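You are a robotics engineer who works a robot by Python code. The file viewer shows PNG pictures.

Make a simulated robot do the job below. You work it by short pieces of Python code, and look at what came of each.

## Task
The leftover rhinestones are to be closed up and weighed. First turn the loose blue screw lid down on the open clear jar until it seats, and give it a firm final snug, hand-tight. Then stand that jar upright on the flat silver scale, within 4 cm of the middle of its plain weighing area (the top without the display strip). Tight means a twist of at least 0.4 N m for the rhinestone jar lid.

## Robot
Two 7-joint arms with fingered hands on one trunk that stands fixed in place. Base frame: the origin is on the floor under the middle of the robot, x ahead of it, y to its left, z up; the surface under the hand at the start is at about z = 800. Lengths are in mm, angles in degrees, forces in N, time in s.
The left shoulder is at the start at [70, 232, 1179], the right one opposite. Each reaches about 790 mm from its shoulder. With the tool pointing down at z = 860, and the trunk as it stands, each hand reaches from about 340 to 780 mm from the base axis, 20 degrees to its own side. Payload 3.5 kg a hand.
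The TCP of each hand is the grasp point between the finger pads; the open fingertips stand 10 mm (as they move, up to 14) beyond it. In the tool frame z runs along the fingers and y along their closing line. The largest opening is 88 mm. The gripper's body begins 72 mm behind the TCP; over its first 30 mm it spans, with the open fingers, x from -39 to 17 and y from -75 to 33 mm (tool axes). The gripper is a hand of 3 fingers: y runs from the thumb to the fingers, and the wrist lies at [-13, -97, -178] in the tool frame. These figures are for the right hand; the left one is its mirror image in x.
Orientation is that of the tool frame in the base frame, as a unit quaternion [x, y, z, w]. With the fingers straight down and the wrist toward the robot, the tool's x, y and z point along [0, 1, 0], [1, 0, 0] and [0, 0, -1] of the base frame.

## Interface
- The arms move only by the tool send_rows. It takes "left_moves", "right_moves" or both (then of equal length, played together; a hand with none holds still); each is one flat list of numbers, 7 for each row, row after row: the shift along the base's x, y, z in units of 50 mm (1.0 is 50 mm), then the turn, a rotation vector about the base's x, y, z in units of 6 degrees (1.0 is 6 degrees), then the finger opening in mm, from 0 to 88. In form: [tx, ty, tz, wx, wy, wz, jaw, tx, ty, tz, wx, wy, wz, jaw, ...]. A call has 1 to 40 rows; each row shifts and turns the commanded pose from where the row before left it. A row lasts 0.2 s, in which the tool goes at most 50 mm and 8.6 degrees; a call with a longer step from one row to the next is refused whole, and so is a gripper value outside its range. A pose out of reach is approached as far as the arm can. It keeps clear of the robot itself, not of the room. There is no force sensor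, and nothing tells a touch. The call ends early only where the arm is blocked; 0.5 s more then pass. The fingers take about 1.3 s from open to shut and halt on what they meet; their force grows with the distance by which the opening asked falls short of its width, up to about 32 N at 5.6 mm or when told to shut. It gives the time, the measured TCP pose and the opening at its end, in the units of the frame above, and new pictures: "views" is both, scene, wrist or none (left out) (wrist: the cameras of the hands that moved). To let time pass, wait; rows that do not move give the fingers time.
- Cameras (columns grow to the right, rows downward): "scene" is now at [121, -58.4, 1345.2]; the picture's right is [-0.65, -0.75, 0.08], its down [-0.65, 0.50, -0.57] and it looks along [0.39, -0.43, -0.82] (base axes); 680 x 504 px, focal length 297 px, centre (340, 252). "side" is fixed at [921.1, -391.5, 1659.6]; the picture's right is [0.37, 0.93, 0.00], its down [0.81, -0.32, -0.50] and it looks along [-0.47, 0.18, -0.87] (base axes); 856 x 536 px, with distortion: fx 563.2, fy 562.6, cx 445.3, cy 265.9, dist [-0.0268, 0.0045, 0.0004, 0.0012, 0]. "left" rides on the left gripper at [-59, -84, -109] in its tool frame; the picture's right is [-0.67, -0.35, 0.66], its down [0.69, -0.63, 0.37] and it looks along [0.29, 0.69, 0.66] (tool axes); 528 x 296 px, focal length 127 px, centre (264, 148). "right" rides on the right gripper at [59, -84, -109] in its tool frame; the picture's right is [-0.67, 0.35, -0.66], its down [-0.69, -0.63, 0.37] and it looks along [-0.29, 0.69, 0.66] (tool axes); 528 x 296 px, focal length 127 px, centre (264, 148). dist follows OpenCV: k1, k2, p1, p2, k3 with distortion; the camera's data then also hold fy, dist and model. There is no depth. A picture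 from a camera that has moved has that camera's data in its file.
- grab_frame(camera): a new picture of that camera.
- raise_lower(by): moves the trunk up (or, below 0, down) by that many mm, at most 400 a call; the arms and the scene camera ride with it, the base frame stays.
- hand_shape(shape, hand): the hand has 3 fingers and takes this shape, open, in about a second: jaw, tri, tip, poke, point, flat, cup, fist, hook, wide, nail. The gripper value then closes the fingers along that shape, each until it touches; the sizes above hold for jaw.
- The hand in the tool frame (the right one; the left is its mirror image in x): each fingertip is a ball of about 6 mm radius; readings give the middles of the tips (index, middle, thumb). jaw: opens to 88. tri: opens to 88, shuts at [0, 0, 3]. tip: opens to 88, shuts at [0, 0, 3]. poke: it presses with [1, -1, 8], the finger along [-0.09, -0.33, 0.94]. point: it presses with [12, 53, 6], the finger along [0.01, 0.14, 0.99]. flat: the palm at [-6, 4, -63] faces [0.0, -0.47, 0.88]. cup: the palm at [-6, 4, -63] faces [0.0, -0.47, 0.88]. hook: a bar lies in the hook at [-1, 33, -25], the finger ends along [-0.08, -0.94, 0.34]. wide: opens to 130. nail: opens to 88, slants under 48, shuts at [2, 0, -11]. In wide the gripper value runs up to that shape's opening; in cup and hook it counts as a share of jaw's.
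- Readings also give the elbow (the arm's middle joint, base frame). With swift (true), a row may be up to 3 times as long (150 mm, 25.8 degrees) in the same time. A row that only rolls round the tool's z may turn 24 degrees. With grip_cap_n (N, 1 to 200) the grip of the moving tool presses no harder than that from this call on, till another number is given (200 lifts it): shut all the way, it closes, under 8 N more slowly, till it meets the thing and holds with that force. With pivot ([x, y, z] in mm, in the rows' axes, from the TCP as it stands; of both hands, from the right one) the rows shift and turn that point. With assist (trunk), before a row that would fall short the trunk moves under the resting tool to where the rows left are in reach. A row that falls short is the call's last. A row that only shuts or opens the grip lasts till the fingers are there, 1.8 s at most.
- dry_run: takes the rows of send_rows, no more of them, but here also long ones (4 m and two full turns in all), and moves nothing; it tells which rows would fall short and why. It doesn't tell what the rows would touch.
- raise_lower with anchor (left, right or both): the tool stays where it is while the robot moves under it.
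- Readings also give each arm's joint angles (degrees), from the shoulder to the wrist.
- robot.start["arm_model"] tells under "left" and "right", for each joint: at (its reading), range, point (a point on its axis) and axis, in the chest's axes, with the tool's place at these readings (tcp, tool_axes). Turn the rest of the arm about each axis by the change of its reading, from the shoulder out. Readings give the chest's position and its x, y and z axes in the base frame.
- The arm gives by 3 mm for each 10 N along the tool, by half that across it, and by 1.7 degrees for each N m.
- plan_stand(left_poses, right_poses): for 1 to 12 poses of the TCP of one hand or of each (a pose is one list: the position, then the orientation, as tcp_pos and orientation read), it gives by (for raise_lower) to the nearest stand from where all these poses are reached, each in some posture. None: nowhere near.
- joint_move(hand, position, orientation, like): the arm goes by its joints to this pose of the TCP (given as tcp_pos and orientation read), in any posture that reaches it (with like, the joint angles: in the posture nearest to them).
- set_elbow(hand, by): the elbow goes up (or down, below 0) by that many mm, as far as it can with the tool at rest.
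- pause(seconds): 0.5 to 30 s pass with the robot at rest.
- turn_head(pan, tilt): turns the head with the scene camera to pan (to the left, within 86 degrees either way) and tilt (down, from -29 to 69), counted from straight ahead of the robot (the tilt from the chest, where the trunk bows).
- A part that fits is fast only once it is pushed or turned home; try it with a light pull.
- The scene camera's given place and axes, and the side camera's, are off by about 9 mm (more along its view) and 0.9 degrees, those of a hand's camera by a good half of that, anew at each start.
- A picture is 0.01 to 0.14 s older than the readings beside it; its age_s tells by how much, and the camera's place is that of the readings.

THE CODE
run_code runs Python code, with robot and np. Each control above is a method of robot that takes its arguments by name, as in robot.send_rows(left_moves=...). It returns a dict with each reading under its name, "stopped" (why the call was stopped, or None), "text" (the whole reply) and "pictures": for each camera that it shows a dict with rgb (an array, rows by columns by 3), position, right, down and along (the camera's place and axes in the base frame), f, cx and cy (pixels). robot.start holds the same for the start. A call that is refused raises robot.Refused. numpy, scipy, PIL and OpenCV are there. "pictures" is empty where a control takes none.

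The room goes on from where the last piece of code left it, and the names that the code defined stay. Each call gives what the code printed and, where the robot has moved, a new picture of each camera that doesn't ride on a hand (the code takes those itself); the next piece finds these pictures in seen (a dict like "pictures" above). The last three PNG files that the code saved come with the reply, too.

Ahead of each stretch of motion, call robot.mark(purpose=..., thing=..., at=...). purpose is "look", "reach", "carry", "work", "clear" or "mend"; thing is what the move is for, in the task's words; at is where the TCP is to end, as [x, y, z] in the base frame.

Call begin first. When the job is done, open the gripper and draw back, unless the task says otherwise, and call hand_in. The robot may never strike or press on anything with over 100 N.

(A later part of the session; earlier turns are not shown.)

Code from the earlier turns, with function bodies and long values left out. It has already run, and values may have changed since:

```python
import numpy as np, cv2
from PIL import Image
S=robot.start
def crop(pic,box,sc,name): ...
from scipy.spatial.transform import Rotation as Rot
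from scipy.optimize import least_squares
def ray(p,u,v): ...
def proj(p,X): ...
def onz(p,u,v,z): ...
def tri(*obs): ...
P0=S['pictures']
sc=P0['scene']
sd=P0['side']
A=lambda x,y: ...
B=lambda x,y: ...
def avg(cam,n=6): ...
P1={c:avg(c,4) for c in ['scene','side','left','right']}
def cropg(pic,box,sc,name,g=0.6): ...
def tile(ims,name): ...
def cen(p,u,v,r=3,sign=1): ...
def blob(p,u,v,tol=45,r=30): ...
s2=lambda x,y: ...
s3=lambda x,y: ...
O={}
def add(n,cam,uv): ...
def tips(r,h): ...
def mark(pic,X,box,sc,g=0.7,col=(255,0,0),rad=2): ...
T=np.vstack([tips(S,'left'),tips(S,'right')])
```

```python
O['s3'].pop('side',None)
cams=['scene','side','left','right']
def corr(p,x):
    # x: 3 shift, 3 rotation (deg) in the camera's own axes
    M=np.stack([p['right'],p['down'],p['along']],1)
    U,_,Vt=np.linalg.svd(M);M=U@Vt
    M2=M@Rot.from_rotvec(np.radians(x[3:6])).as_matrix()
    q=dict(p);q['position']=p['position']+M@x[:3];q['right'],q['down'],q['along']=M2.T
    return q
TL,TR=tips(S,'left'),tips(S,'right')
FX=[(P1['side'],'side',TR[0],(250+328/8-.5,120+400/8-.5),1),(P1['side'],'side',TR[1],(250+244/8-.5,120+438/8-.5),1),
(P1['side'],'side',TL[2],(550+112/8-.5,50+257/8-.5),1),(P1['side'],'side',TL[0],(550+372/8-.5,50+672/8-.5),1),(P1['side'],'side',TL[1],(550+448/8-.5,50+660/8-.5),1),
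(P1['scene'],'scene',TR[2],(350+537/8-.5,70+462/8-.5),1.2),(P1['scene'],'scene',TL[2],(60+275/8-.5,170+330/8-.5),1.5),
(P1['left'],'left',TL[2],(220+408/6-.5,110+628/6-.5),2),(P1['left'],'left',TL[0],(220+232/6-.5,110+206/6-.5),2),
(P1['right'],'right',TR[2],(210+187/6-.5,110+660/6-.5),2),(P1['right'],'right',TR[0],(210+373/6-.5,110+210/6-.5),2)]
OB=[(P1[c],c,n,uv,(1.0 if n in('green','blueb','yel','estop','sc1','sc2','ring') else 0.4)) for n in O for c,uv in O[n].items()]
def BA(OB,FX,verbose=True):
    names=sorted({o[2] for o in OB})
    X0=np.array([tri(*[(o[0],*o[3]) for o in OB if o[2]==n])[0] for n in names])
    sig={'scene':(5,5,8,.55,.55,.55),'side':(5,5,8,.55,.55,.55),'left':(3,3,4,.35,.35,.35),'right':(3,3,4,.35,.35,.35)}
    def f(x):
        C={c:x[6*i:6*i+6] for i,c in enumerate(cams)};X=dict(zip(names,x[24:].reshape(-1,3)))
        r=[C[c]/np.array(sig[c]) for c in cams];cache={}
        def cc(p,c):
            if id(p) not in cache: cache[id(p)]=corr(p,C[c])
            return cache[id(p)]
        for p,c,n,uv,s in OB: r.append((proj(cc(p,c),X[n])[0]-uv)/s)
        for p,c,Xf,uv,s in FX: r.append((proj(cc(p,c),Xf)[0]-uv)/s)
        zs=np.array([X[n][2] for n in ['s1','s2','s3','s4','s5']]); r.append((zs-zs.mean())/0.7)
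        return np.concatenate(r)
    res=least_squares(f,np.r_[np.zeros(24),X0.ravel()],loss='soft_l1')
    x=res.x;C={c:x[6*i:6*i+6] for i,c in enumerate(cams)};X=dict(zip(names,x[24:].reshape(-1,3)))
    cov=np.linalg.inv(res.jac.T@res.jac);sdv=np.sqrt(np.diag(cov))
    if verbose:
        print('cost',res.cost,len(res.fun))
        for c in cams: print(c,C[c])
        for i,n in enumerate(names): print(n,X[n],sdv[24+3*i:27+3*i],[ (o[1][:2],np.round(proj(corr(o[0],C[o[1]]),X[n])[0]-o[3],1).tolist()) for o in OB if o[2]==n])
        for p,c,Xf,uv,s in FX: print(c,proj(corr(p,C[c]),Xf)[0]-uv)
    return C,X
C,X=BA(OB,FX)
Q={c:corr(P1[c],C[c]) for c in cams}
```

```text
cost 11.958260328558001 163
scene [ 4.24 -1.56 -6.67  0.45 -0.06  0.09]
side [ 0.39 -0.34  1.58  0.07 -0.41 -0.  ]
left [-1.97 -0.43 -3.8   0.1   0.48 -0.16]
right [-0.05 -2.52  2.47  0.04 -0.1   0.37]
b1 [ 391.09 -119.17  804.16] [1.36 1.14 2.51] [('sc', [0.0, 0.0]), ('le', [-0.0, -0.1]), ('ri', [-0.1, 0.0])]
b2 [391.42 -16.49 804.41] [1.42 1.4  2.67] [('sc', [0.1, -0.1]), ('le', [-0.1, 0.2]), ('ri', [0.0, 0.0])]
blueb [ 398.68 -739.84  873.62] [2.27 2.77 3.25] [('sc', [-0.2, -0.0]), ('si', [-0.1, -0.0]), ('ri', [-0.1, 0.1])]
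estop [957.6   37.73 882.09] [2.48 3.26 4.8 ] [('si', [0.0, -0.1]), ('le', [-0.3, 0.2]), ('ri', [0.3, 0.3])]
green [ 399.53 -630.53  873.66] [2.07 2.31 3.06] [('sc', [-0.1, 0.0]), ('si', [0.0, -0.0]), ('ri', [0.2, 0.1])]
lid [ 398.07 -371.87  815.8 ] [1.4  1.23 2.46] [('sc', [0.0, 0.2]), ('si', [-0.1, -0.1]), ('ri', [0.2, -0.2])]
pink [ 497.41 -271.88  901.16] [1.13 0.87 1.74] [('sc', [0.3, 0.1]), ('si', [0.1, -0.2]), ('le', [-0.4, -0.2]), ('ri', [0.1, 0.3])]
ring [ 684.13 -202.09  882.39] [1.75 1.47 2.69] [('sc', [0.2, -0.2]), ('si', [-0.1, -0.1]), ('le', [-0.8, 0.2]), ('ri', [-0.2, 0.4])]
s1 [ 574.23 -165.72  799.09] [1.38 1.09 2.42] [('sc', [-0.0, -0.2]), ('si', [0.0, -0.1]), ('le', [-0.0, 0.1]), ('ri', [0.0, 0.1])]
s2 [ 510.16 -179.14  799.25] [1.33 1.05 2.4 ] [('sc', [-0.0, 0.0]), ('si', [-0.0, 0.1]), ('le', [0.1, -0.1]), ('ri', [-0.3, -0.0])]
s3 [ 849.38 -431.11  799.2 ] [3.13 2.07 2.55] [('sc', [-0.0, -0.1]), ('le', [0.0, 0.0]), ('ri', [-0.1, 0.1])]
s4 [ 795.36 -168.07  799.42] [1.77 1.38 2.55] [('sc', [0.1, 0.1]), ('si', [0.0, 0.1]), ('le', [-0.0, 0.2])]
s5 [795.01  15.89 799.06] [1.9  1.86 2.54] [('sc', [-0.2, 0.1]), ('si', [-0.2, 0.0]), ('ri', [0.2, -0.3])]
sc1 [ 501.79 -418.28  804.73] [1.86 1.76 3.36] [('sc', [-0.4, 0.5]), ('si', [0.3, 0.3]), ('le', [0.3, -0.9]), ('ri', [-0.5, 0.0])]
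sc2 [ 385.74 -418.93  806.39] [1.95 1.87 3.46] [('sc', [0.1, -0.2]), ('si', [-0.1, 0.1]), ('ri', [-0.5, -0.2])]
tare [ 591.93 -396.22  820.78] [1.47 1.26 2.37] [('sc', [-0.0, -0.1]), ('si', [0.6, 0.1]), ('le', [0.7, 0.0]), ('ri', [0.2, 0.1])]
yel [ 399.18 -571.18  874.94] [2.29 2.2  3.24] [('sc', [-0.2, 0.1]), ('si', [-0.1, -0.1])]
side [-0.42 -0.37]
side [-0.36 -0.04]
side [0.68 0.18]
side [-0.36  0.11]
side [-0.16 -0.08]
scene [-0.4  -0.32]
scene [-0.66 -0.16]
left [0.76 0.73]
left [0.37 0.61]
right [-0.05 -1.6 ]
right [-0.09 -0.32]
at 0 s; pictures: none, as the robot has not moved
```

```python
from PIL import ImageDraw
def circ(c,r,z,n=48):
    t=np.linspace(0,2*np.pi,n,endpoint=False);return np.stack([c[0]+r*np.cos(t),c[1]+r*np.sin(t),np.full(n,z)],1)
def around(pic,Xc,half,sc,pts,g=0.6,rad=1.5):
    u,v=proj(pic,Xc)[0];box=(int(u-half),int(v-half),int(u+half),int(v+half))
    im=cropg(pic,box,sc,None,g);d=ImageDraw.Draw(im)
    cols=[(255,0,0),(0,255,0),(255,255,0),(255,0,255),(0,255,255),(255,128,0)]
    for k,Pp in enumerate(pts):
        for uu,vv in proj(pic,Pp):
            x=(uu+.5-box[0])*sc;y=(vv+.5-box[1])*sc;d.ellipse((x-rad,y-rad,x+rad,y+rad),fill=cols[k%6])
    return im
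J=X['ring'];L=X['lid']
pj=[circ(J,27,798),circ(J,25,882),circ(J,22,898),circ(J,27,872)]
tile([around(Q['scene'],[J[0],J[1],850],28,12,pj),around(Q['side'],[J[0],J[1],850],32,11,pj)],'a.png')
pl=[circ(L,25,816),circ(L,25,798)]
tile([around(Q['scene'],L,18,16,pl),around(Q['side'],L,20,14,pl),around(Q['right'],L,16,16,pl)],'b.png')
cs=[onz(Q['side'],u,v,820.5) for u,v in [(348,360),(445,326),(500,453),(391,498)]];print(np.array(cs))
print('disp',[onz(Q['side'],*B(x,y)[1:],820.5) for x,y in [(312,628),(488,565),(510,628),(333,695)]])
# mini robot
print('tip',tri((Q['side'],578,104),(Q['left'],*s3(822,520))))
print('elbow',tri((Q['side'],520,148),(Q['left'],*s3(1040,460)),(Q['scene'],*s2(365,400))))
print('base corner',tri((Q['side'],*B(968,266)[1:]),(Q['scene'],*A(168,625)[1:]),(Q['right'],*s3(480,264))))
for z in [850,860,870]: print(z,[onz(Q['side'],u,v,z) for u,v in [(477,211),(514,283),(590,257)]])
print('tray',[tri((Q['side'],722,371),(Q['scene'],*s2(73,360))), tri((Q['side'],620,224),(Q['scene'],*s2(183,515)))])
tile([cropg(Q['side'],(460,80,640,310),5,None,.8),cropg(Q['scene'],(60,150,270,360),5,None,.8)],'c.png')
```

```text
[[ 568.45 -423.31  820.5 ]
 [ 569.9  -260.08  820.5 ]
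 [ 785.41 -258.98  820.5 ]
 [ 786.06 -425.37  820.5 ]]
disp [array([ 580.14, -371.  ,  820.5 ]), array([ 580.36, -311.97,  820.5 ]), array([ 602.96, -312.77,  820.5 ]), array([ 603.62, -371.81,  820.5 ])]
tip (array([ 461.15,  -27.81, 1120.47]), array([1.71, 1.71]))
elbow (array([ 453.02, -103.12, 1057.8 ]), array([3.1 , 0.71, 2.57]))
base corner (array([ 556.2 , -136.48,  859.71]), array([0.53, 1.51, 1.34]))
850 [array([ 397.4 , -132.16,  850.  ]), array([ 552.23, -132.27,  850.  ]), array([553.87,   6.87, 850.  ])]
860 [array([ 403.86, -135.36,  860.  ]), array([ 556.78, -135.47,  860.  ]), array([558.41,   1.96, 860.  ])]
870 [array([ 410.33, -138.56,  870.  ]), array([ 561.34, -138.67,  870.  ]), array([562.94,  -2.96, 870.  ])]
tray [(array([813.75,  60.71, 918.7 ]), array([6.09, 6.09])), (array([555.58,  38.89, 933.03]), array([0.29, 0.29]))]
at 0 s; pictures: a.png, b.png, c.png
```

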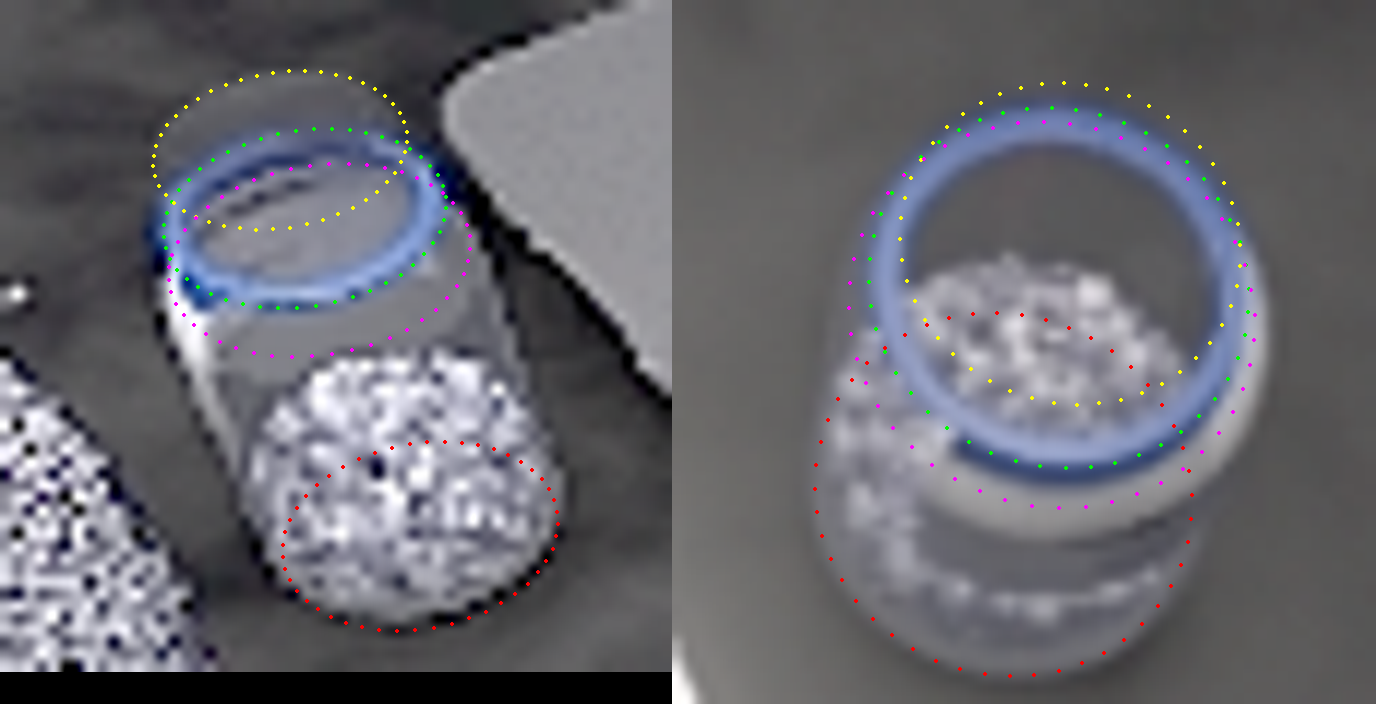

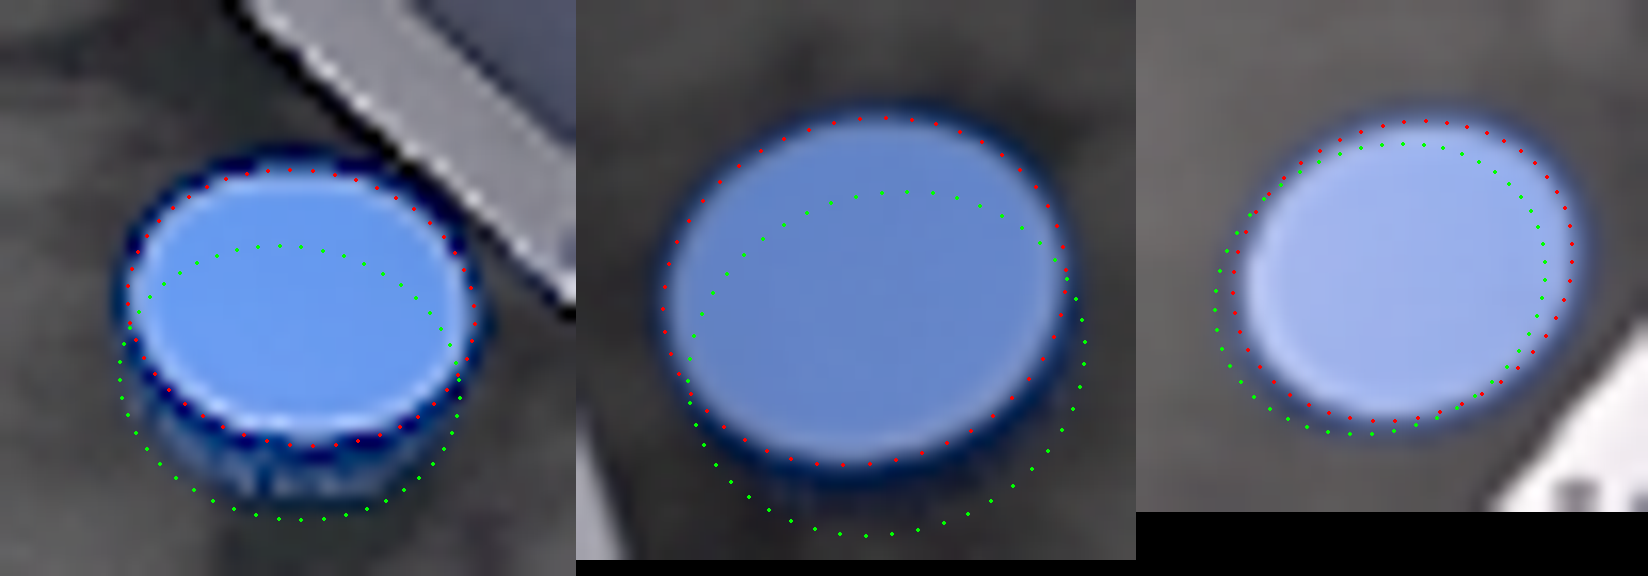

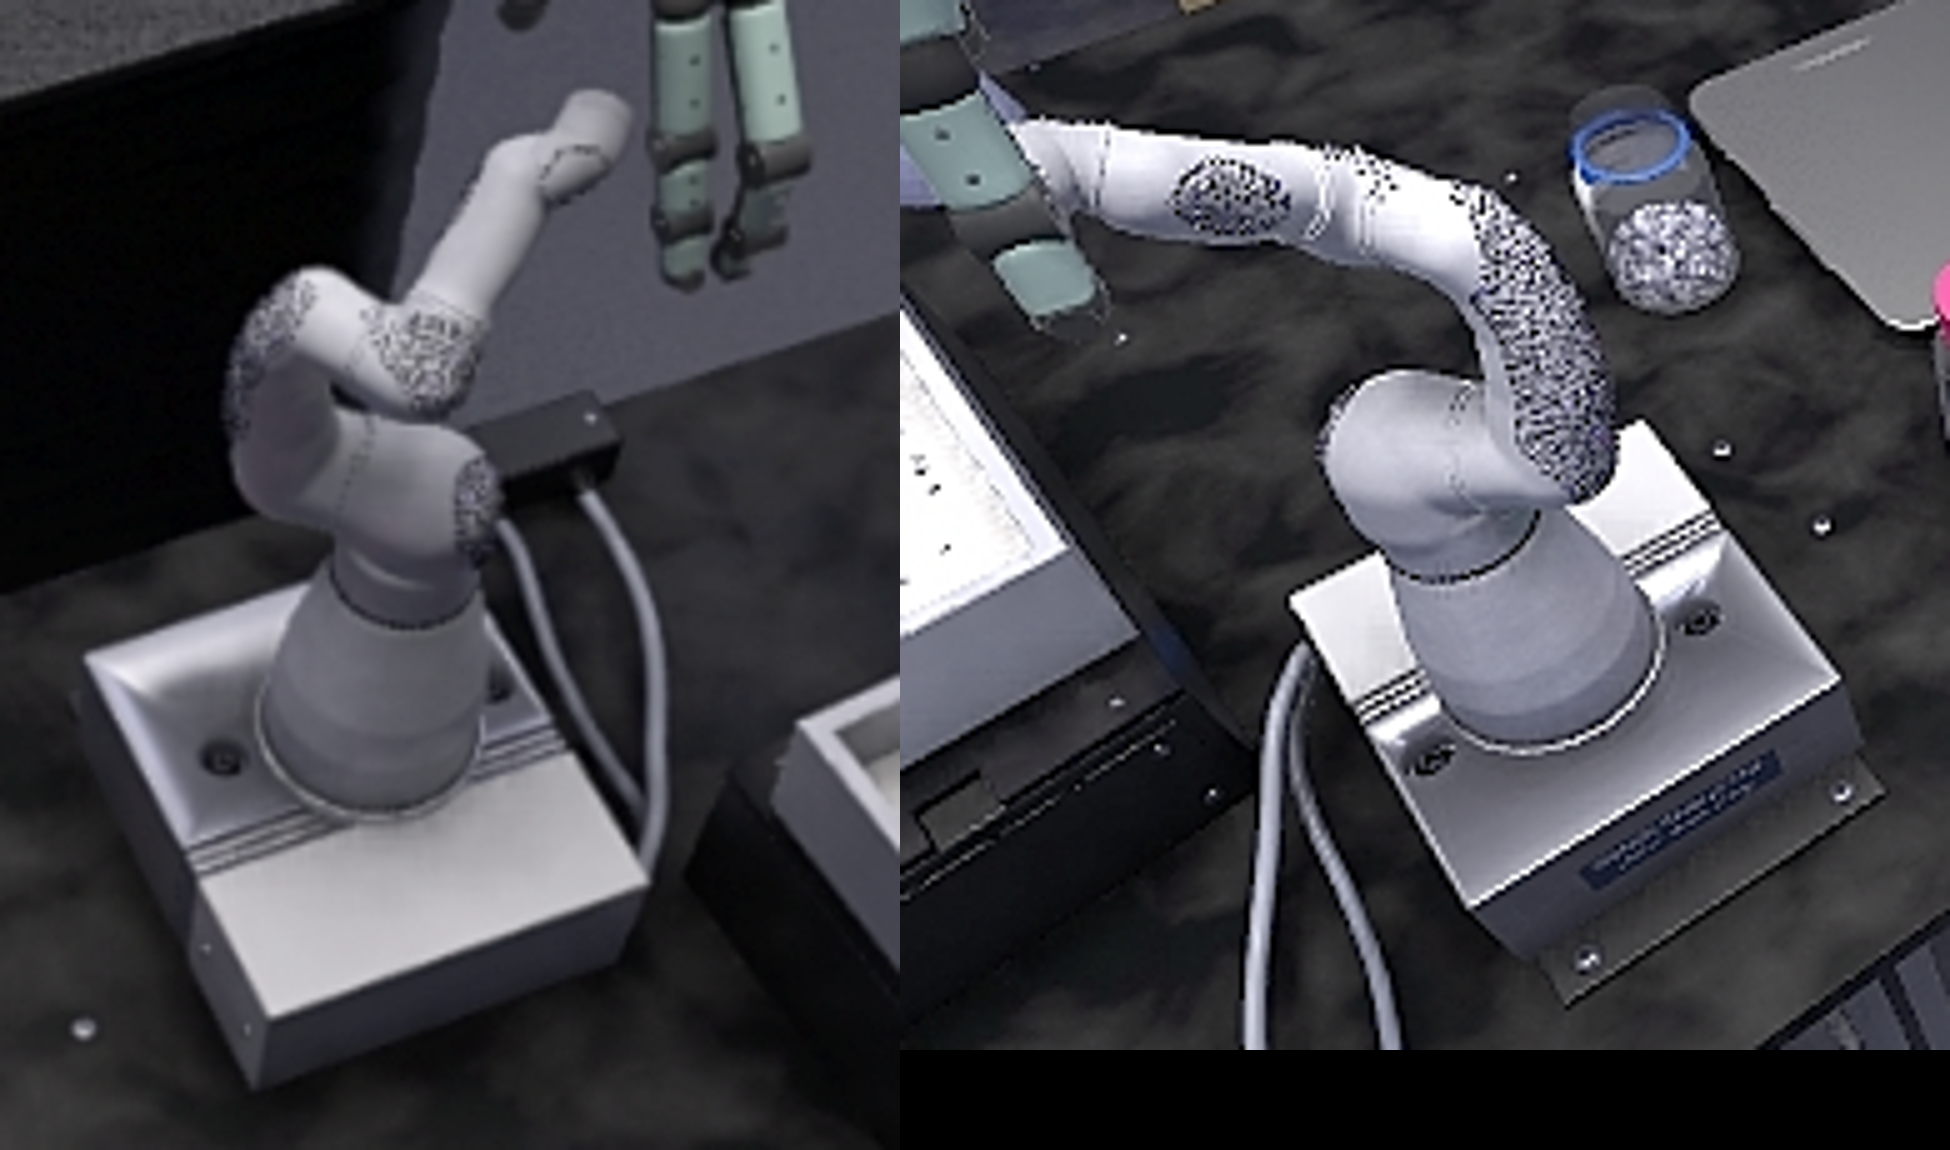

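```python
def Rdown(yaw): return Rot.from_euler('z',yaw,degrees=True)*Rot.from_matrix(np.array([[0,1,0],[1,0,0],[0,0,-1.]]).T)
def Rside(az,tilt):
    # left hand: fingers point to azimuth az, tilt below the horizontal, closing line level, index on top
    a,t=np.radians([az,tilt]); z=np.array([np.cos(a)*np.cos(t),np.sin(a)*np.cos(t),-np.sin(t)]); y=np.array([-np.sin(a),np.cos(a),0]); return Rot.from_matrix(np.stack([np.cross(y,z),y,z],1))
def pose(p,R): return [float(v) for v in p]+[float(v) for v in R.as_quat()]
for az in [-60,-75,-90,-105,-120]:
    for t in [20,35,50]:
        r=robot.plan_stand(left_poses=[pose([684,-202,840],Rside(az,t))]); print(az,t,r['text'][:200].replace('\n',' | '))
for yaw in [-90,-60,-30,0,30,60,90,120,150]:
    r=robot.plan_stand(right_poses=[pose([684,-202,892],Rdown(yaw))]); print(yaw,r['text'][:200].replace('\n',' | '))
print(r)
```

```text
-60 20 by: -200.0
-60 35 by: -200.0
-60 50 by: -200.0
-75 20 by: -200.0
-75 35 by: -200.0
-75 50 by: -200.0
-90 20 by: -200.0
-90 35 by: -200.0
-90 50 by: -200.0
-105 20 by: -200.0
-105 35 by: -200.0
-105 50 by: -200.0
-120 20 by: None
-120 35 by: None
-120 50 by: None
-90 by: -200.0
-60 by: -200.0
-30 by: -200.0
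0 by: -200.0
30 by: -200.0
60 by: -200.0
90 by: None
120 by: None
150 by: None
{'stopped': None, 'text': 'by: None', 'by': None, 'pictures': {}}
at 0 s; pictures: scene, side
```

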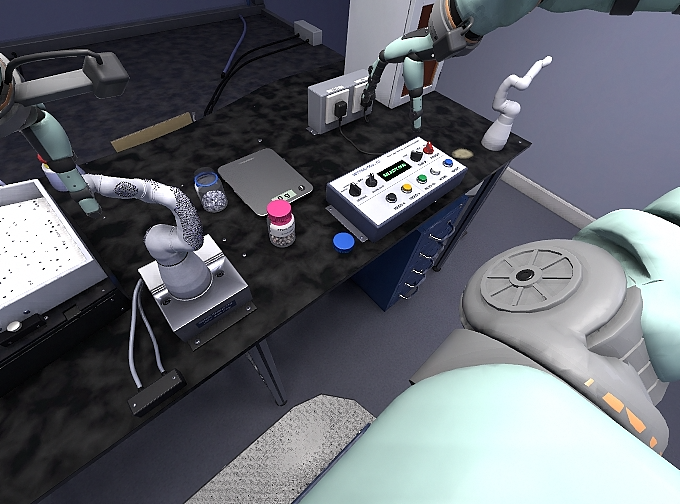

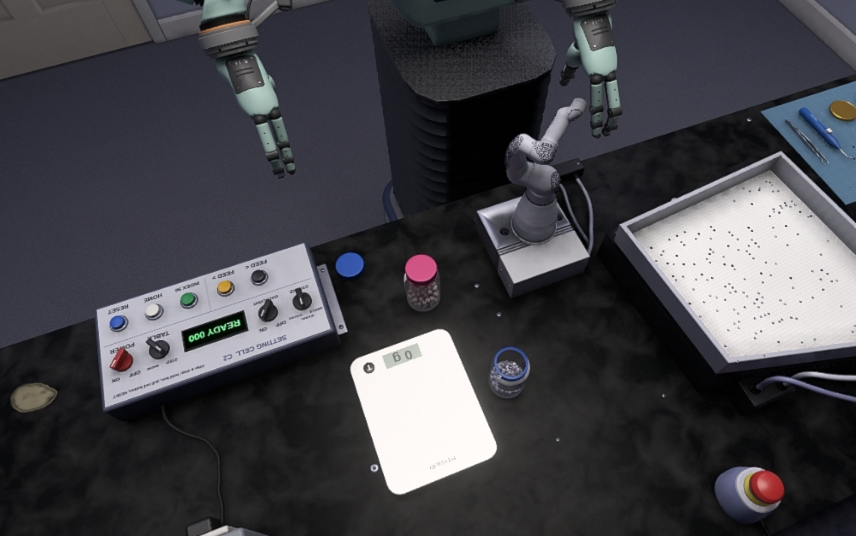

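```python
AM=S['arm_model']
def fk(h,q,chest):
    m=AM[h];cp,cR=chest
    R=np.eye(3);t=np.zeros(3);pts=[];axs=[]
    for i in range(7):
        p=np.array(m['point'][i]);a=np.array(m['axis'][i]);a=a/np.linalg.norm(a)
        pts.append(R@p+t);axs.append(R@a)
        Ri=Rot.from_rotvec(a*np.radians(q[i]-m['at'][i])).as_matrix()
        t=R@(p-Ri@p)+t;R=R@Ri
    tcp=R@np.array(m['tcp'])+t;Rt=R@np.array(m['tool_axes']).T
    return cR@tcp+cp,cR@Rt,np.array(pts)@cR.T+cp,np.array(axs)@cR.T
def chest_of(r): return np.array(r['chest position']),np.array(r['chest axes']).T
CH0=chest_of(S)
for h in ['left','right']:
    p,R,pts,ax=fk(h,S[h+'_joint angles'],CH0);print(h,p,'\n',pts)
def ik(h,p,R,chest,q0,w=0.002):
    rg=np.array(AM[h]['range']);q0=np.clip(q0,rg[:,0]+.5,rg[:,1]-.5)
    def f(q):
        a,b,_,_=fk(h,q,chest);return np.r_[a-p,3*np.degrees(Rot.from_matrix(b@R.as_matrix().T).as_rotvec()),w*(q-q0)]
    r=least_squares(f,q0,bounds=(rg[:,0],rg[:,1]),max_nfev=60)
    return r.x,np.linalg.norm(r.fun[:6])
for z in [700,800,900,1000,1100,1200,1300]:
    out=[]
    for x in range(560,1000,20):
        b=robot.plan_stand(right_poses=[pose([x,-232,z],Rdown(0))])['by'];out.append((x,b))
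        if b is None: break
    print(z,[o for i,o in enumerate(out) if i==0 or o[1]!=out[i-1][1]])
```

```text
left [ 464.14  -22.74 1122.88] 
 [[  47.48  172.31 1154.62]
 [  68.98  231.48 1178.71]
 [ 150.69  253.36 1210.48]
 [ 347.62  276.32 1287.74]
 [ 372.12  184.22 1299.1 ]
 [ 367.13  -10.09 1300.64]
 [ 400.3    -9.99 1256.75]]
right [ 375.83 -412.81 1122.68] 
 [[  47.54 -173.69 1154.63]
 [  63.95 -238.8  1159.75]
 [  36.04 -306.16 1213.15]
 [  -1.69 -470.71 1342.74]
 [  94.26 -470.86 1340.58]
 [ 278.82 -425.21 1300.48]
 [ 311.97 -425.29 1256.57]]
700 [(560, -100.0), (660, -200.0), (820, None)]
800 [(560, 0.0), (620, -100.0), (680, -200.0), (820, None)]
900 [(560, 0.0), (640, -100.0), (680, -200.0), (800, None)]
1000 [(560, 0.0), (640, -100.0), (760, None)]
1100 [(560, 0.0), (720, None)]
1200 [(560, 0.0), (600, 100.0), (700, None)]
1300 [(560, 100.0), (580, 200.0), (680, None)]
at 0 s; pictures: scene, side
```

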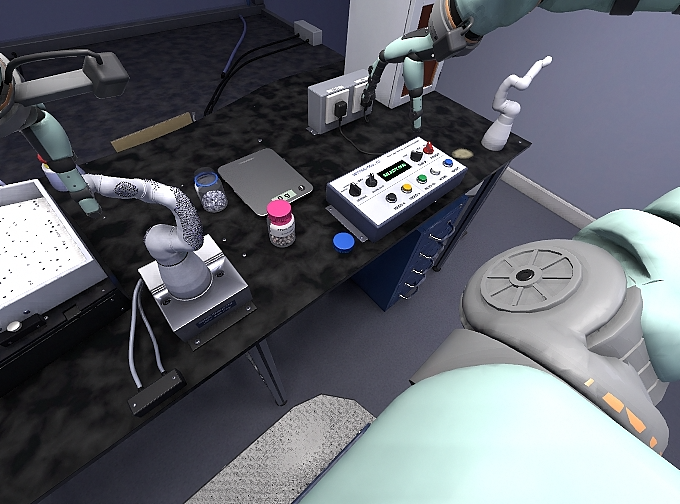

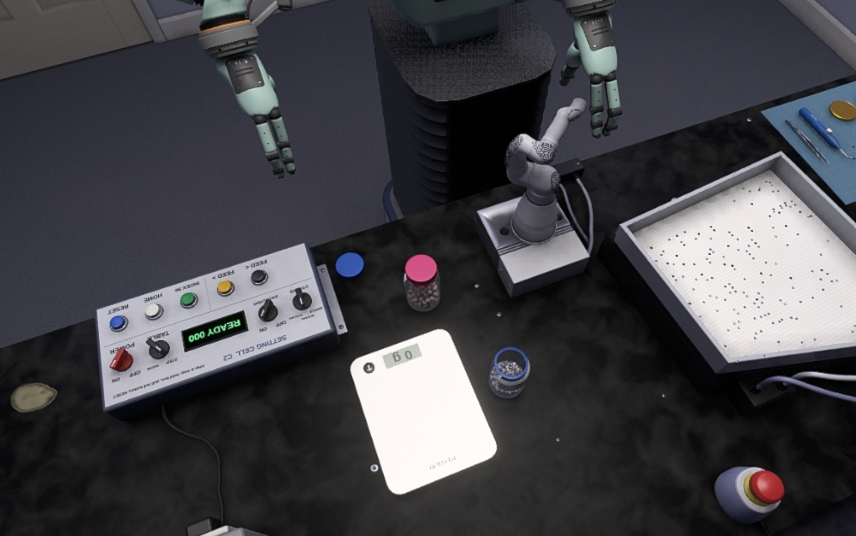

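```python
print('edge',[onz(Q['side'],u,v,799) for u,v in [(0,347),(320,247),(400,221),(620,152)]],[onz(Q['scene'],*s2(u,v),799) for u,v in [(715,540),(520,675),(300,835)]])
print('box',tri((Q['side'],305,243),(Q['scene'],*s2(757,457)),(Q['right'],*s3(590,632))),tri((Q['side'],329,334),(Q['scene'],*s2(654,371)),(Q['right'],*s3(697,484))))
from scipy.spatial.transform import Slerp
def rows_of(poses,p0,R0):
    out=[];p,R=np.array(p0,float),R0
    for q,Rq,j in poses:
        out+= list((np.array(q)-p)/50)+list(np.degrees((Rq*R.inv()).as_rotvec())/6)+[float(j)]
        p,R=np.array(q,float),Rq
    return [float(v) for v in out]
def cur(r,h): return np.array(r[h+'_tcp_pos']),Rot.from_quat(r[h+'_orientation'])
W=np.array([402,-258.])
for y1 in [20,35]:
    wp=[([684,-202,960],Rdown(y1),80),([684,-202,880],Rdown(y1),80),([670,-205,1000],Rdown(y1),80),([*W,1000],Rdown(y1),80),([*W,880],Rdown(y1),80),([*W,940],Rdown(y1),80),([398,-372,900],Rdown(y1),80),([398,-372,813],Rdown(y1),80),([398,-372,930],Rdown(y1),80),([*W,930],Rdown(100),80),([*W,895],Rdown(100),80),([*W,895],Rdown(130),80),([*W,895],Rdown(160),80),([*W,895],Rdown(60),80),([*W,895],Rdown(0),80),([*W,895],Rdown(-30),80),([*W,895],Rdown(-60),80)]
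    r=robot.dry_run(right_moves=rows_of(wp,*cur(S,'right')));print(r['text'])
print(r.keys())
for az in [-60,-75]:
  for t in [20,30]:
    Rl=Rside(az,t)
    wp=[([455,30,1160],Rdown(0),88),([340,20,1130],Rdown(-20),88),([330,-150,980],Rl,88),([*W,838],Rl,88)]
    r=robot.dry_run(left_moves=rows_of(wp,*cur(S,'left')));print(az,t,r['text'])
```

```text
edge [array([ 326.42, -961.15,  799.  ]), array([ 333.49, -410.43,  799.  ]), array([ 332.88, -257.28,  799.  ]), array([335.73, 206.9 , 799.  ])] [array([ 327.5 , -352.52,  799.  ]), array([ 331.19, -106.35,  799.  ]), array([328.88,  93.69, 799.  ])]
box (array([ 357.73, -432.26,  858.74]), array([1.67, 2.1 , 2.96])) (array([ 533.01, -433.84,  854.19]), array([3.99, 3.08, 1.11]))
right hand would fall short: row 1, 10, 11, 12, 13, 14, 15, 16, 17 (row 1: joint 7 at its end (1 is at the shoulder); short by 7.0 mm and 0.0 degrees; another posture of the arm reaches the last pose; with assist the robot looks for a place from which the rows are in reach)
right fingertips at the last pose, as now bent (base frame): [[429.0, -297.0, 894.0], [418.0, -305.0, 893.0], [375.0, -213.0, 895.0]]
right hand would fall short: row 1, 2, 3, 4, 7, 9, 10, 11, 12, 13, 14, 15, 16, 17 (row 1: joint 7 at its end (1 is at the shoulder); short by 127.0 mm and 11.0 degrees; another posture of the arm reaches the last pose; with assist the robot looks for a place from which the rows are in reach)
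right fingertips at the last pose, as now bent (base frame): [[429.0, -297.0, 894.0], [418.0, -305.0, 893.0], [375.0, -213.0, 895.0]]
dict_keys(['stopped', 'text', 'right hand would fall short', 'right fingertips at the last pose, as now bent (base frame)', 'pictures'])
-60 20 left hand would fall short: row 4 (row 4: the arm would meet the robot's body; short by 37.0 mm and 0.0 degrees; the last pose is in reach with the trunk moved by -100.0 mm; with assist the robot looks for a place from which the rows are in reach)
left fingertips at the last pose, as now bent (base frame): [[446.0, -235.0, 844.0], [445.0, -231.0, 830.0], [359.0, -283.0, 840.0]]
-60 30 left hand would fall short: row 3, 4 (row 3: joint 7 at its end (1 is at the shoulder); short by 132.0 mm and 45.0 degrees; the last pose is in reach with the trunk moved by -50.0 mm; with assist the robot looks for a place from which the rows are in reach)
left fingertips at the last pose, as now bent (base frame): [[446.0, -236.0, 843.0], [444.0, -230.0, 831.0], [359.0, -283.0, 839.0]]
-75 20 every row is in reach
left fingertips at the last pose, as now bent (base frame): [[450.0, -247.0, 844.0], [450.0, -243.0, 830.0], [354.0, -271.0, 840.0]]
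-75 30 every row is in reach
left fingertips at the last pose, as now bent (base frame): [[450.0, -248.0, 843.0], [450.0, -242.0, 831.0], [354.0, -271.0, 839.0]]
at 0 s; pictures: scene, side
```

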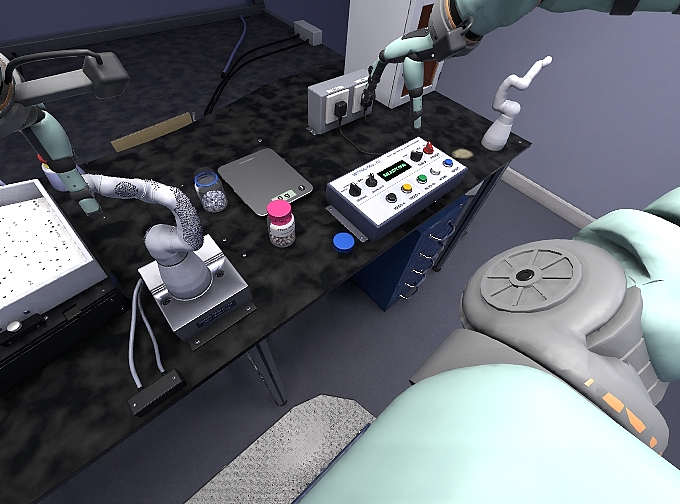

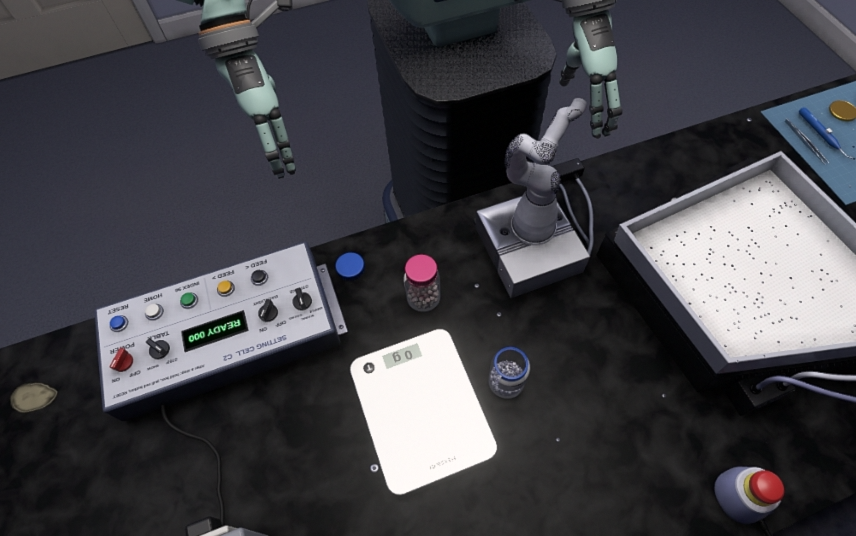

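```python
rng=np.random.default_rng(0)
def sols(h,p,R,chest=CH0,n=40):
    rg=np.array(AM[h]['range']);out=[]
    for i in range(n):
        q,e=ik(h,np.array(p,float),R,chest,rng.uniform(rg[:,0],rg[:,1]),w=0.0005)
        if e<0.5: out.append((q,fk(h,q,chest)[2][3],np.min(np.minimum(q-rg[:,0],rg[:,1]-q))))
    return out
import time;t0=time.time()
for name,p,y in [('jar',[684,-202,882],0),('jar',[684,-202,882],25),('lid',[398,-372,813],30),('W',[*W,895],-30),('W',[*W,895],30),('W',[*W,895],90),('W',[*W,895],120),('scale',[699,-342,915],0)]:
    s=sols('right',p,Rdown(y),n=24);print(name,y,len(s))
    for sg in [1,-1]:
        ss=sorted([a for a in s if a[0][5]*sg>0],key=lambda a:a[1][2])
        for a in ss[::max(1,len(ss)//4)]: print('   ',a[0].round(0),a[1].round(0),round(a[2]))
print(time.time()-t0)
```

```text
jar 0 14
    [ 66. -10.  46.  63. 131.  83. 140.] [ 312. -153. 1007.] 13
    [  76.   43.  -68.   63. -141.   62. -151.] [ 340. -355. 1105.] 21
    [  79.   44.  -74.   63. -137.   59. -148.] [ 343. -355. 1118.] 24
    [  81.   44.  -79.   64. -134.   57. -146.] [ 345. -354. 1128.] 26
    [102. -13. 123.  63. 101.  51. 121.] [ 338.  -97. 1141.] 10
    [104. -12. 128.  63.  99.  48. 120.] [ 340. -100. 1151.] 11
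    [ 111.   31. -147.   63.  -70.   17. -132.] [ 365. -264. 1235.] 0
    [ 57.  10.   5.  62.  30. -88.  33.] [ 311. -246.  985.] 33
    [ 57.  14.  -1.  62.  35. -87.  37.] [ 313. -262.  989.] 37
    [ 57.  18.  -8.  62.  40. -86.  41.] [ 315. -279.  995.] 41
    [ 66.  37. -47.  63.  63. -73.  57.] [ 330. -344. 1059.] 60
    [ 70.  40. -56.  63.  67. -68.  60.] [ 335. -351. 1078.] 61
    [103. -12. 126.  63. -55. -49. -34.] [ 339.  -99. 1147.] 11
    [111.  -5. 147.  63. -72. -37. -42.] [ 349. -118. 1188.] 0
jar 25 12
    [ 61.   7.  23.  56. 164.  90. 123.] [ 322. -231. 1000.] 0
    [  60.   24.  -11.   56. -164.   80.  144.] [ 322. -303. 1014.] 0
    [  64.   35.  -37.   56. -140.   68.  158.] [ 328. -342. 1051.] 14
    [ 81. -10.  80.  57. 125.  84.  98.] [ 337. -142. 1063.] 13
    [  77.   44.  -70.   57. -111.   50.  171.] [ 339. -360. 1111.] 1
    [101.  -5. 126.  57. 102.  65.  88.] [ 354. -135. 1146.] 18
    [106.   0. 142.  56.  93.  57.  87.] [ 360. -148. 1174.] 5
    [ 72.  42. -60.  57.  90. -56.  17.] [ 336. -358. 1093.] 55
    [ 76.  44. -68.  57.  94. -51.  17.] [ 339. -360. 1108.] 55
    [ 77.  44. -72.  57.  96. -50.  17.] [ 340. -360. 1114.] 55
    [ 83.  45. -85.  57. 104. -43.  15.] [ 345. -357. 1137.] 55
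    [  92.   45. -106.   57.  120.  -32.    9.] [ 352. -343. 1172.] 41
lid 30 19
    [ 16.   3.  42. 114. 164. 131.  78.] [ 119. -272.  861.] 0
    [ 67. -14. 104. 115. 104. 143.  11.] [ 296. -145.  989.] 9
    [ 93.   1. 135. 114.  99. 116.   2.] [ 360. -174. 1111.] 12
    [  66.   96. -102.  115. -134.   10. -146.] [ 148. -527. 1200.] 26
    [  13.    7.   38.  114.   81. -127.   -5.] [ 107. -290.  861.] 30
    [  19.   -0.   46.  115.   79. -136.   -8.] [ 134. -254.  863.] 23
    [  1.  33.  17. 113.  83. -96.   0.] [  47. -411.  904.] 31
    [ -3.  53.   4. 113.  84. -72.   3.] [  38. -484.  975.] 31
    [  76.   95. -113.  115.   35.   -8.   55.] [ 157. -523. 1209.] 29
    [  93.   92. -135.  114.  -24.   -7.  116.] [ 179. -511. 1228.] 12
    [  98.   90. -142.  114.  -41.   -9.  136.] [ 188. -506. 1235.] 5
W -30 16
    [ 16. -13.   6. 136. 102. 132. 140.] [ 117. -172.  867.] 8
    [  30.   56.  -33.  137.  152.  139. -147.] [ 184. -468. 1001.] 7
    [ 110.   69. -128.  138. -164.   85.  -68.] [ 281. -429. 1268.] 0
    [ 120.   61. -141.  138. -161.   76.  -56.] [ 295. -391. 1304.] 3
    [  18.  -23.   12.  137.    7. -123.   41.] [ 119. -123.  884.] 0
    [  18.   28.  -13.  137.   68. -156.  119.] [ 141. -368.  894.] 7
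    [  43.   67.  -48.  138.   77. -126.  144.] [ 208. -488. 1067.] 6
    [ 114.   66. -133.  138.   64.  -83.  163.] [ 286. -418. 1280.] 6
W 30 14
    [  13.   59.   -9.  131. -150.   86.  170.] [ 110. -493.  997.] 2
    [  37.   88.  -47.  133. -139.   51. -156.] [ 146. -530. 1148.] 11
    [110. -23. 134. 133.  99. 117.  16.] [ 304.  -43. 1157.] 0
    [115. -18. 141. 133. 100. 110.  15.] [ 313.  -54. 1187.] 5
    [ 108.   89. -131.  133. -156.   29. -116.] [ 198. -494. 1261.] 8
    [  15.   12.   16.  132.   86. -137.   32.] [ 124. -306.  868.] 12
    [  23.   -8.   29.  132.   88. -161.   30.] [ 154. -203.  871.] 3
    [ 19.  76. -23. 132.  75. -67.  44.] [ 125. -525. 1078.] 12
    [ 120.  -12.  147.  132.  -15. -103. -103.] [ 321.  -70. 1219.] 0
    [-56. 137.  34. 126.  32. -20.  91.] [ 197. -461. 1287.] 10
W 90 11
    [  24.   45.   -2.  110. -136.  121.   83.] [ 166. -444.  960.] 28
    [  29.   65.  -21.  110. -108.   91.   97.] [ 168. -498. 1042.] 34
    [ 33.  72. -30. 110. -99.  82.  99.] [ 172. -509. 1075.] 34
    [102. -15. 122. 111.  45. 152. -51.] [ 332.  -87. 1138.] 8
    [  96.   85. -114.  111.  -51.   44.   87.] [ 220. -490. 1235.] 33
    [ 105.   82. -125.  111.  -42.   41.   81.] [ 229. -479. 1254.] 22
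    [-59. 147.  32. 103.  -9.  42.  57.] [ 237. -425. 1287.] 0
    [  99.  -17.  119.  111.    0. -159.  -97.] [ 329.  -86. 1126.] 5
    [ 51.  83. -56. 111. 134. -64. -46.] [ 187. -515. 1145.] 30
    [ 71.  86. -82. 112. 140. -54. -56.] [ 201. -508. 1189.] 24
    [ 83.  86. -98. 112. 145. -49. -62.] [ 210. -500. 1212.] 19
W 120 13
    [  33.   42.   -7.  100. -155.  152.   37.] [ 209. -420.  965.] 9
    [  41.   62.  -31.  100. -110.  112.   62.] [ 213. -479. 1052.] 44
    [102. -15. 120. 101.  30. 152. -72.] [ 332.  -88. 1138.] 8
    [112.  -7. 137. 101.  39. 126. -53.] [ 343. -105. 1196.] 10
    [ 116.   65. -144.  101.  -28.   59.   38.] [ 286. -413. 1287.] 3
scale 0 20
    [ 72.   7.  56.  53. 135.  85. 126.] [ 346. -234. 1045.] 29
    [  64.   43.  -29.   52. -151.   73.  171.] [ 317. -379. 1068.] 1
    [  80.   54.  -77.   53. -112.   51. -172.] [ 323. -399. 1145.] 0
    [  95.   53. -114.   53.  -79.   34. -170.] [ 335. -378. 1197.] 2
    [  99.   51. -123.   53.  -68.   31. -172.] [ 339. -369. 1207.] 0
    [ 67.  12.  42.  52.  17. -87.   3.] [ 339. -258. 1031.] 35
    [ 65.  45. -34.  52.  72. -70.  32.] [ 317. -385. 1077.] 50
    [ 69.  49. -48.  53.  80. -64.  34.] [ 318. -394. 1098.] 51
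    [ 79.  54. -75.  53.  94. -52.  35.] [ 323. -399. 1142.] 51
    [  90.   54. -101.   53.  109.  -40.   32.] [ 330. -389. 1180.] 46
    [ 104.   47. -139.   52.  149.  -25.   11.] [ 346. -348. 1223.] 8
47.28392457962036
at 0 s; pictures: none, as the robot has not moved
```

```python
MINI=np.array([[480,-65,880],[480,-65,930],[480,-60,985],[465,-105,985],[455,-110,1020],[453,-103,1058],[470,-70,1070],[465,-50,1100],[461,-28,1120]],float)
def body(h,q,chest=CH0):
    p,R,pts,_=fk(h,q,chest);s=1 if h=='right' else -1
    loc=np.array([[0,0,0],[0,55,0],[0,-55,0],[0,45,-60],[0,-50,-60],[s*59,-84,-109],[s*-13,-64,-134]])
    return np.vstack([loc@R.T+p,np.linspace(pts[3],pts[5],5)])
q0=np.array(S['right_joint angles'])
for tgt,yaw in [([660,-225,1000],20),([640,-260,1020],20),([600,-330,1060],20)]:
    q1,e=ik('right',np.array(tgt,float),Rdown(yaw),CH0,np.array([72,45,-55,60,85,-58,20.]),w=0.01);print(tgt,q1.round(0),e)
    for s in np.linspace(0,1,11):
        q=q0+(q1-q0)*s;b=body('right',q)
        print('  ',round(s,1),b[0].round(0),'cam',b[5].round(0),'minz',b[:,2].min().round(),'mini',np.linalg.norm(b[:,None]-MINI[None],axis=2).min().round())
```

```text
[660, -225, 1000] [ 78.  54. -55.  73.  94. -72.  35.] 0.0014226801533816233
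   0.0 [ 376. -413. 1123.] cam [ 292. -354. 1232.] minz 1123.0 mini 317.0
   0.1 [ 432. -358. 1157.] cam [ 343. -347. 1277.] minz 1155.0 mini 270.0
   0.2 [ 485. -331. 1212.] cam [ 391. -373. 1321.] minz 1203.0 mini 262.0
   0.3 [ 535. -338. 1265.] cam [ 435. -422. 1338.] minz 1234.0 mini 320.0
   0.4 [ 583. -370. 1294.] cam [ 475. -471. 1317.] minz 1228.0 mini 368.0
   0.5 [ 628. -408. 1286.] cam [ 509. -496. 1263.] minz 1214.0 mini 367.0
   0.6 [ 667. -430. 1241.] cam [ 534. -482. 1195.] minz 1194.0 mini 357.0
   0.7 [ 694. -422. 1173.] cam [ 548. -430. 1137.] minz 1137.0 mini 330.0
   0.8 [ 702. -379. 1100.] cam [ 554. -356. 1104.] minz 1096.0 mini 276.0
   0.9 [ 690. -309. 1039.] cam [ 557. -275. 1098.] minz 1032.0 mini 204.0
   1.0 [ 660. -225. 1000.] cam [ 561. -198. 1109.] minz 1000.0 mini 153.0
[640, -260, 1020] [ 77.  61. -54.  79.  98. -73.  34.] 0.0014847778068400124
   0.0 [ 376. -413. 1123.] cam [ 292. -354. 1232.] minz 1123.0 mini 317.0
   0.1 [ 429. -357. 1157.] cam [ 340. -346. 1278.] minz 1155.0 mini 270.0
   0.2 [ 479. -330. 1214.] cam [ 385. -371. 1323.] minz 1205.0 mini 263.0
   0.3 [ 526. -337. 1269.] cam [ 426. -420. 1343.] minz 1238.0 mini 320.0
   0.4 [ 571. -371. 1300.] cam [ 462. -471. 1325.] minz 1235.0 mini 369.0
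   0.5 [ 613. -413. 1295.] cam [ 493. -499. 1274.] minz 1223.0 mini 370.0
   0.6 [ 649. -440. 1253.] cam [ 515. -490. 1209.] minz 1205.0 mini 363.0
   0.7 [ 672. -438. 1188.] cam [ 527. -445. 1153.] minz 1153.0 mini 346.0
   0.8 [ 679. -402. 1117.] cam [ 532. -377. 1121.] minz 1114.0 mini 292.0
   0.9 [ 668. -338. 1058.] cam [ 535. -302. 1116.] minz 1050.0 mini 223.0
   1.0 [ 640. -260. 1020.] cam [ 541. -233. 1129.] minz 1020.0 mini 172.0
[600, -330, 1060] [ 74.  75. -51.  85. 108. -76.  29.] 0.0014726778095296628
   0.0 [ 376. -413. 1123.] cam [ 292. -354. 1232.] minz 1123.0 mini 317.0
   0.1 [ 425. -357. 1160.] cam [ 336. -344. 1280.] minz 1158.0 mini 272.0
   0.2 [ 471. -330. 1220.] cam [ 376. -369. 1329.] minz 1212.0 mini 267.0
   0.3 [ 513. -341. 1280.] cam [ 410. -419. 1355.] minz 1251.0 mini 328.0
   0.4 [ 552. -381. 1317.] cam [ 439. -475. 1343.] minz 1253.0 mini 382.0
   0.5 [ 587. -431. 1317.] cam [ 462. -512. 1298.] minz 1244.0 mini 387.0
   0.6 [ 615. -469. 1280.] cam [ 478. -513. 1238.] minz 1229.0 mini 385.0
   0.7 [ 633. -479. 1217.] cam [ 487. -479. 1185.] minz 1185.0 mini 375.0
   0.8 [ 636. -454. 1149.] cam [ 490. -422. 1155.] minz 1148.0 mini 336.0
   0.9 [ 625. -400. 1093.] cam [ 493. -359. 1152.] minz 1087.0 mini 276.0
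   1.0 [ 600. -330. 1060.] cam [ 501. -303. 1169.] minz 1060.0 mini 234.0
at 0 s; pictures: none, as the robot has not moved
```

```python
robot.mark(purpose='reach',thing='open clear jar',at=[684,-202,868])
r=robot.joint_move(hand='right',position=[660,-225,1000],orientation=[float(v) for v in Rdown(20).as_quat()],like=[78,54,-55,73,94,-72,35]);print(r['text'])
r1=r
P2={c:avg(c,3) for c in ['right','side']}
cropg(P2['right'],(0,0,528,296),3,'a.png',.8)
Qr=corr(P2['right'],C['right'])
pj=[circ(J,28,799),circ(J,25,882.4),circ(J,22,897),circ(J,28,872)]
around(Qr,[J[0],J[1],850],40,12,pj).save('b.png')
```

```text
time: 4.2
left_tcp_pos: [466.0, -24.0, 1121.3]
left_orientation: [0.707, 0.707, -0.001, -0.001]
left_finger_gap: 87.7
left_shape: jaw
left_fingertips: [[-5.2, 49.0, 1.8], [8.5, 50.3, 2.7], [1.1, -50.4, 1.4]]
left_joint angles: [113.7, 38.6, -72.9, 105.4, 110.8, -111.4, 127.5]
left_elbow: [351.3, 275.9, 1291.2]
right_tcp_pos: [661.1, -224.3, 999.1]
right_orientation: [0.571, 0.821, -0.002, -0.001]
right_finger_gap: 88.0
right_shape: jaw
right_fingertips: [[5.4, 49.6, 1.0], [-8.6, 50.5, 3.4], [0.0, -50.3, 1.6]]
right_joint angles: [76.8, 54.4, -54.1, 74.4, 93.1, -73.1, 35.8]
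right_elbow: [317.8, -404.6, 1145.1]
trunk travel left (down, up): [-236.0, 219.0]
chest position: [12.3, -0.9, 1160.0]
chest axes: [[0.9916, 0.0001, -0.1295], [0.0, 1.0, 0.0009], [0.1295, -0.0009, 0.9916]]
head pan, tilt: [-41.1, 49.2]
at 4 s; pictures: scene, side, a.png, b.png
```

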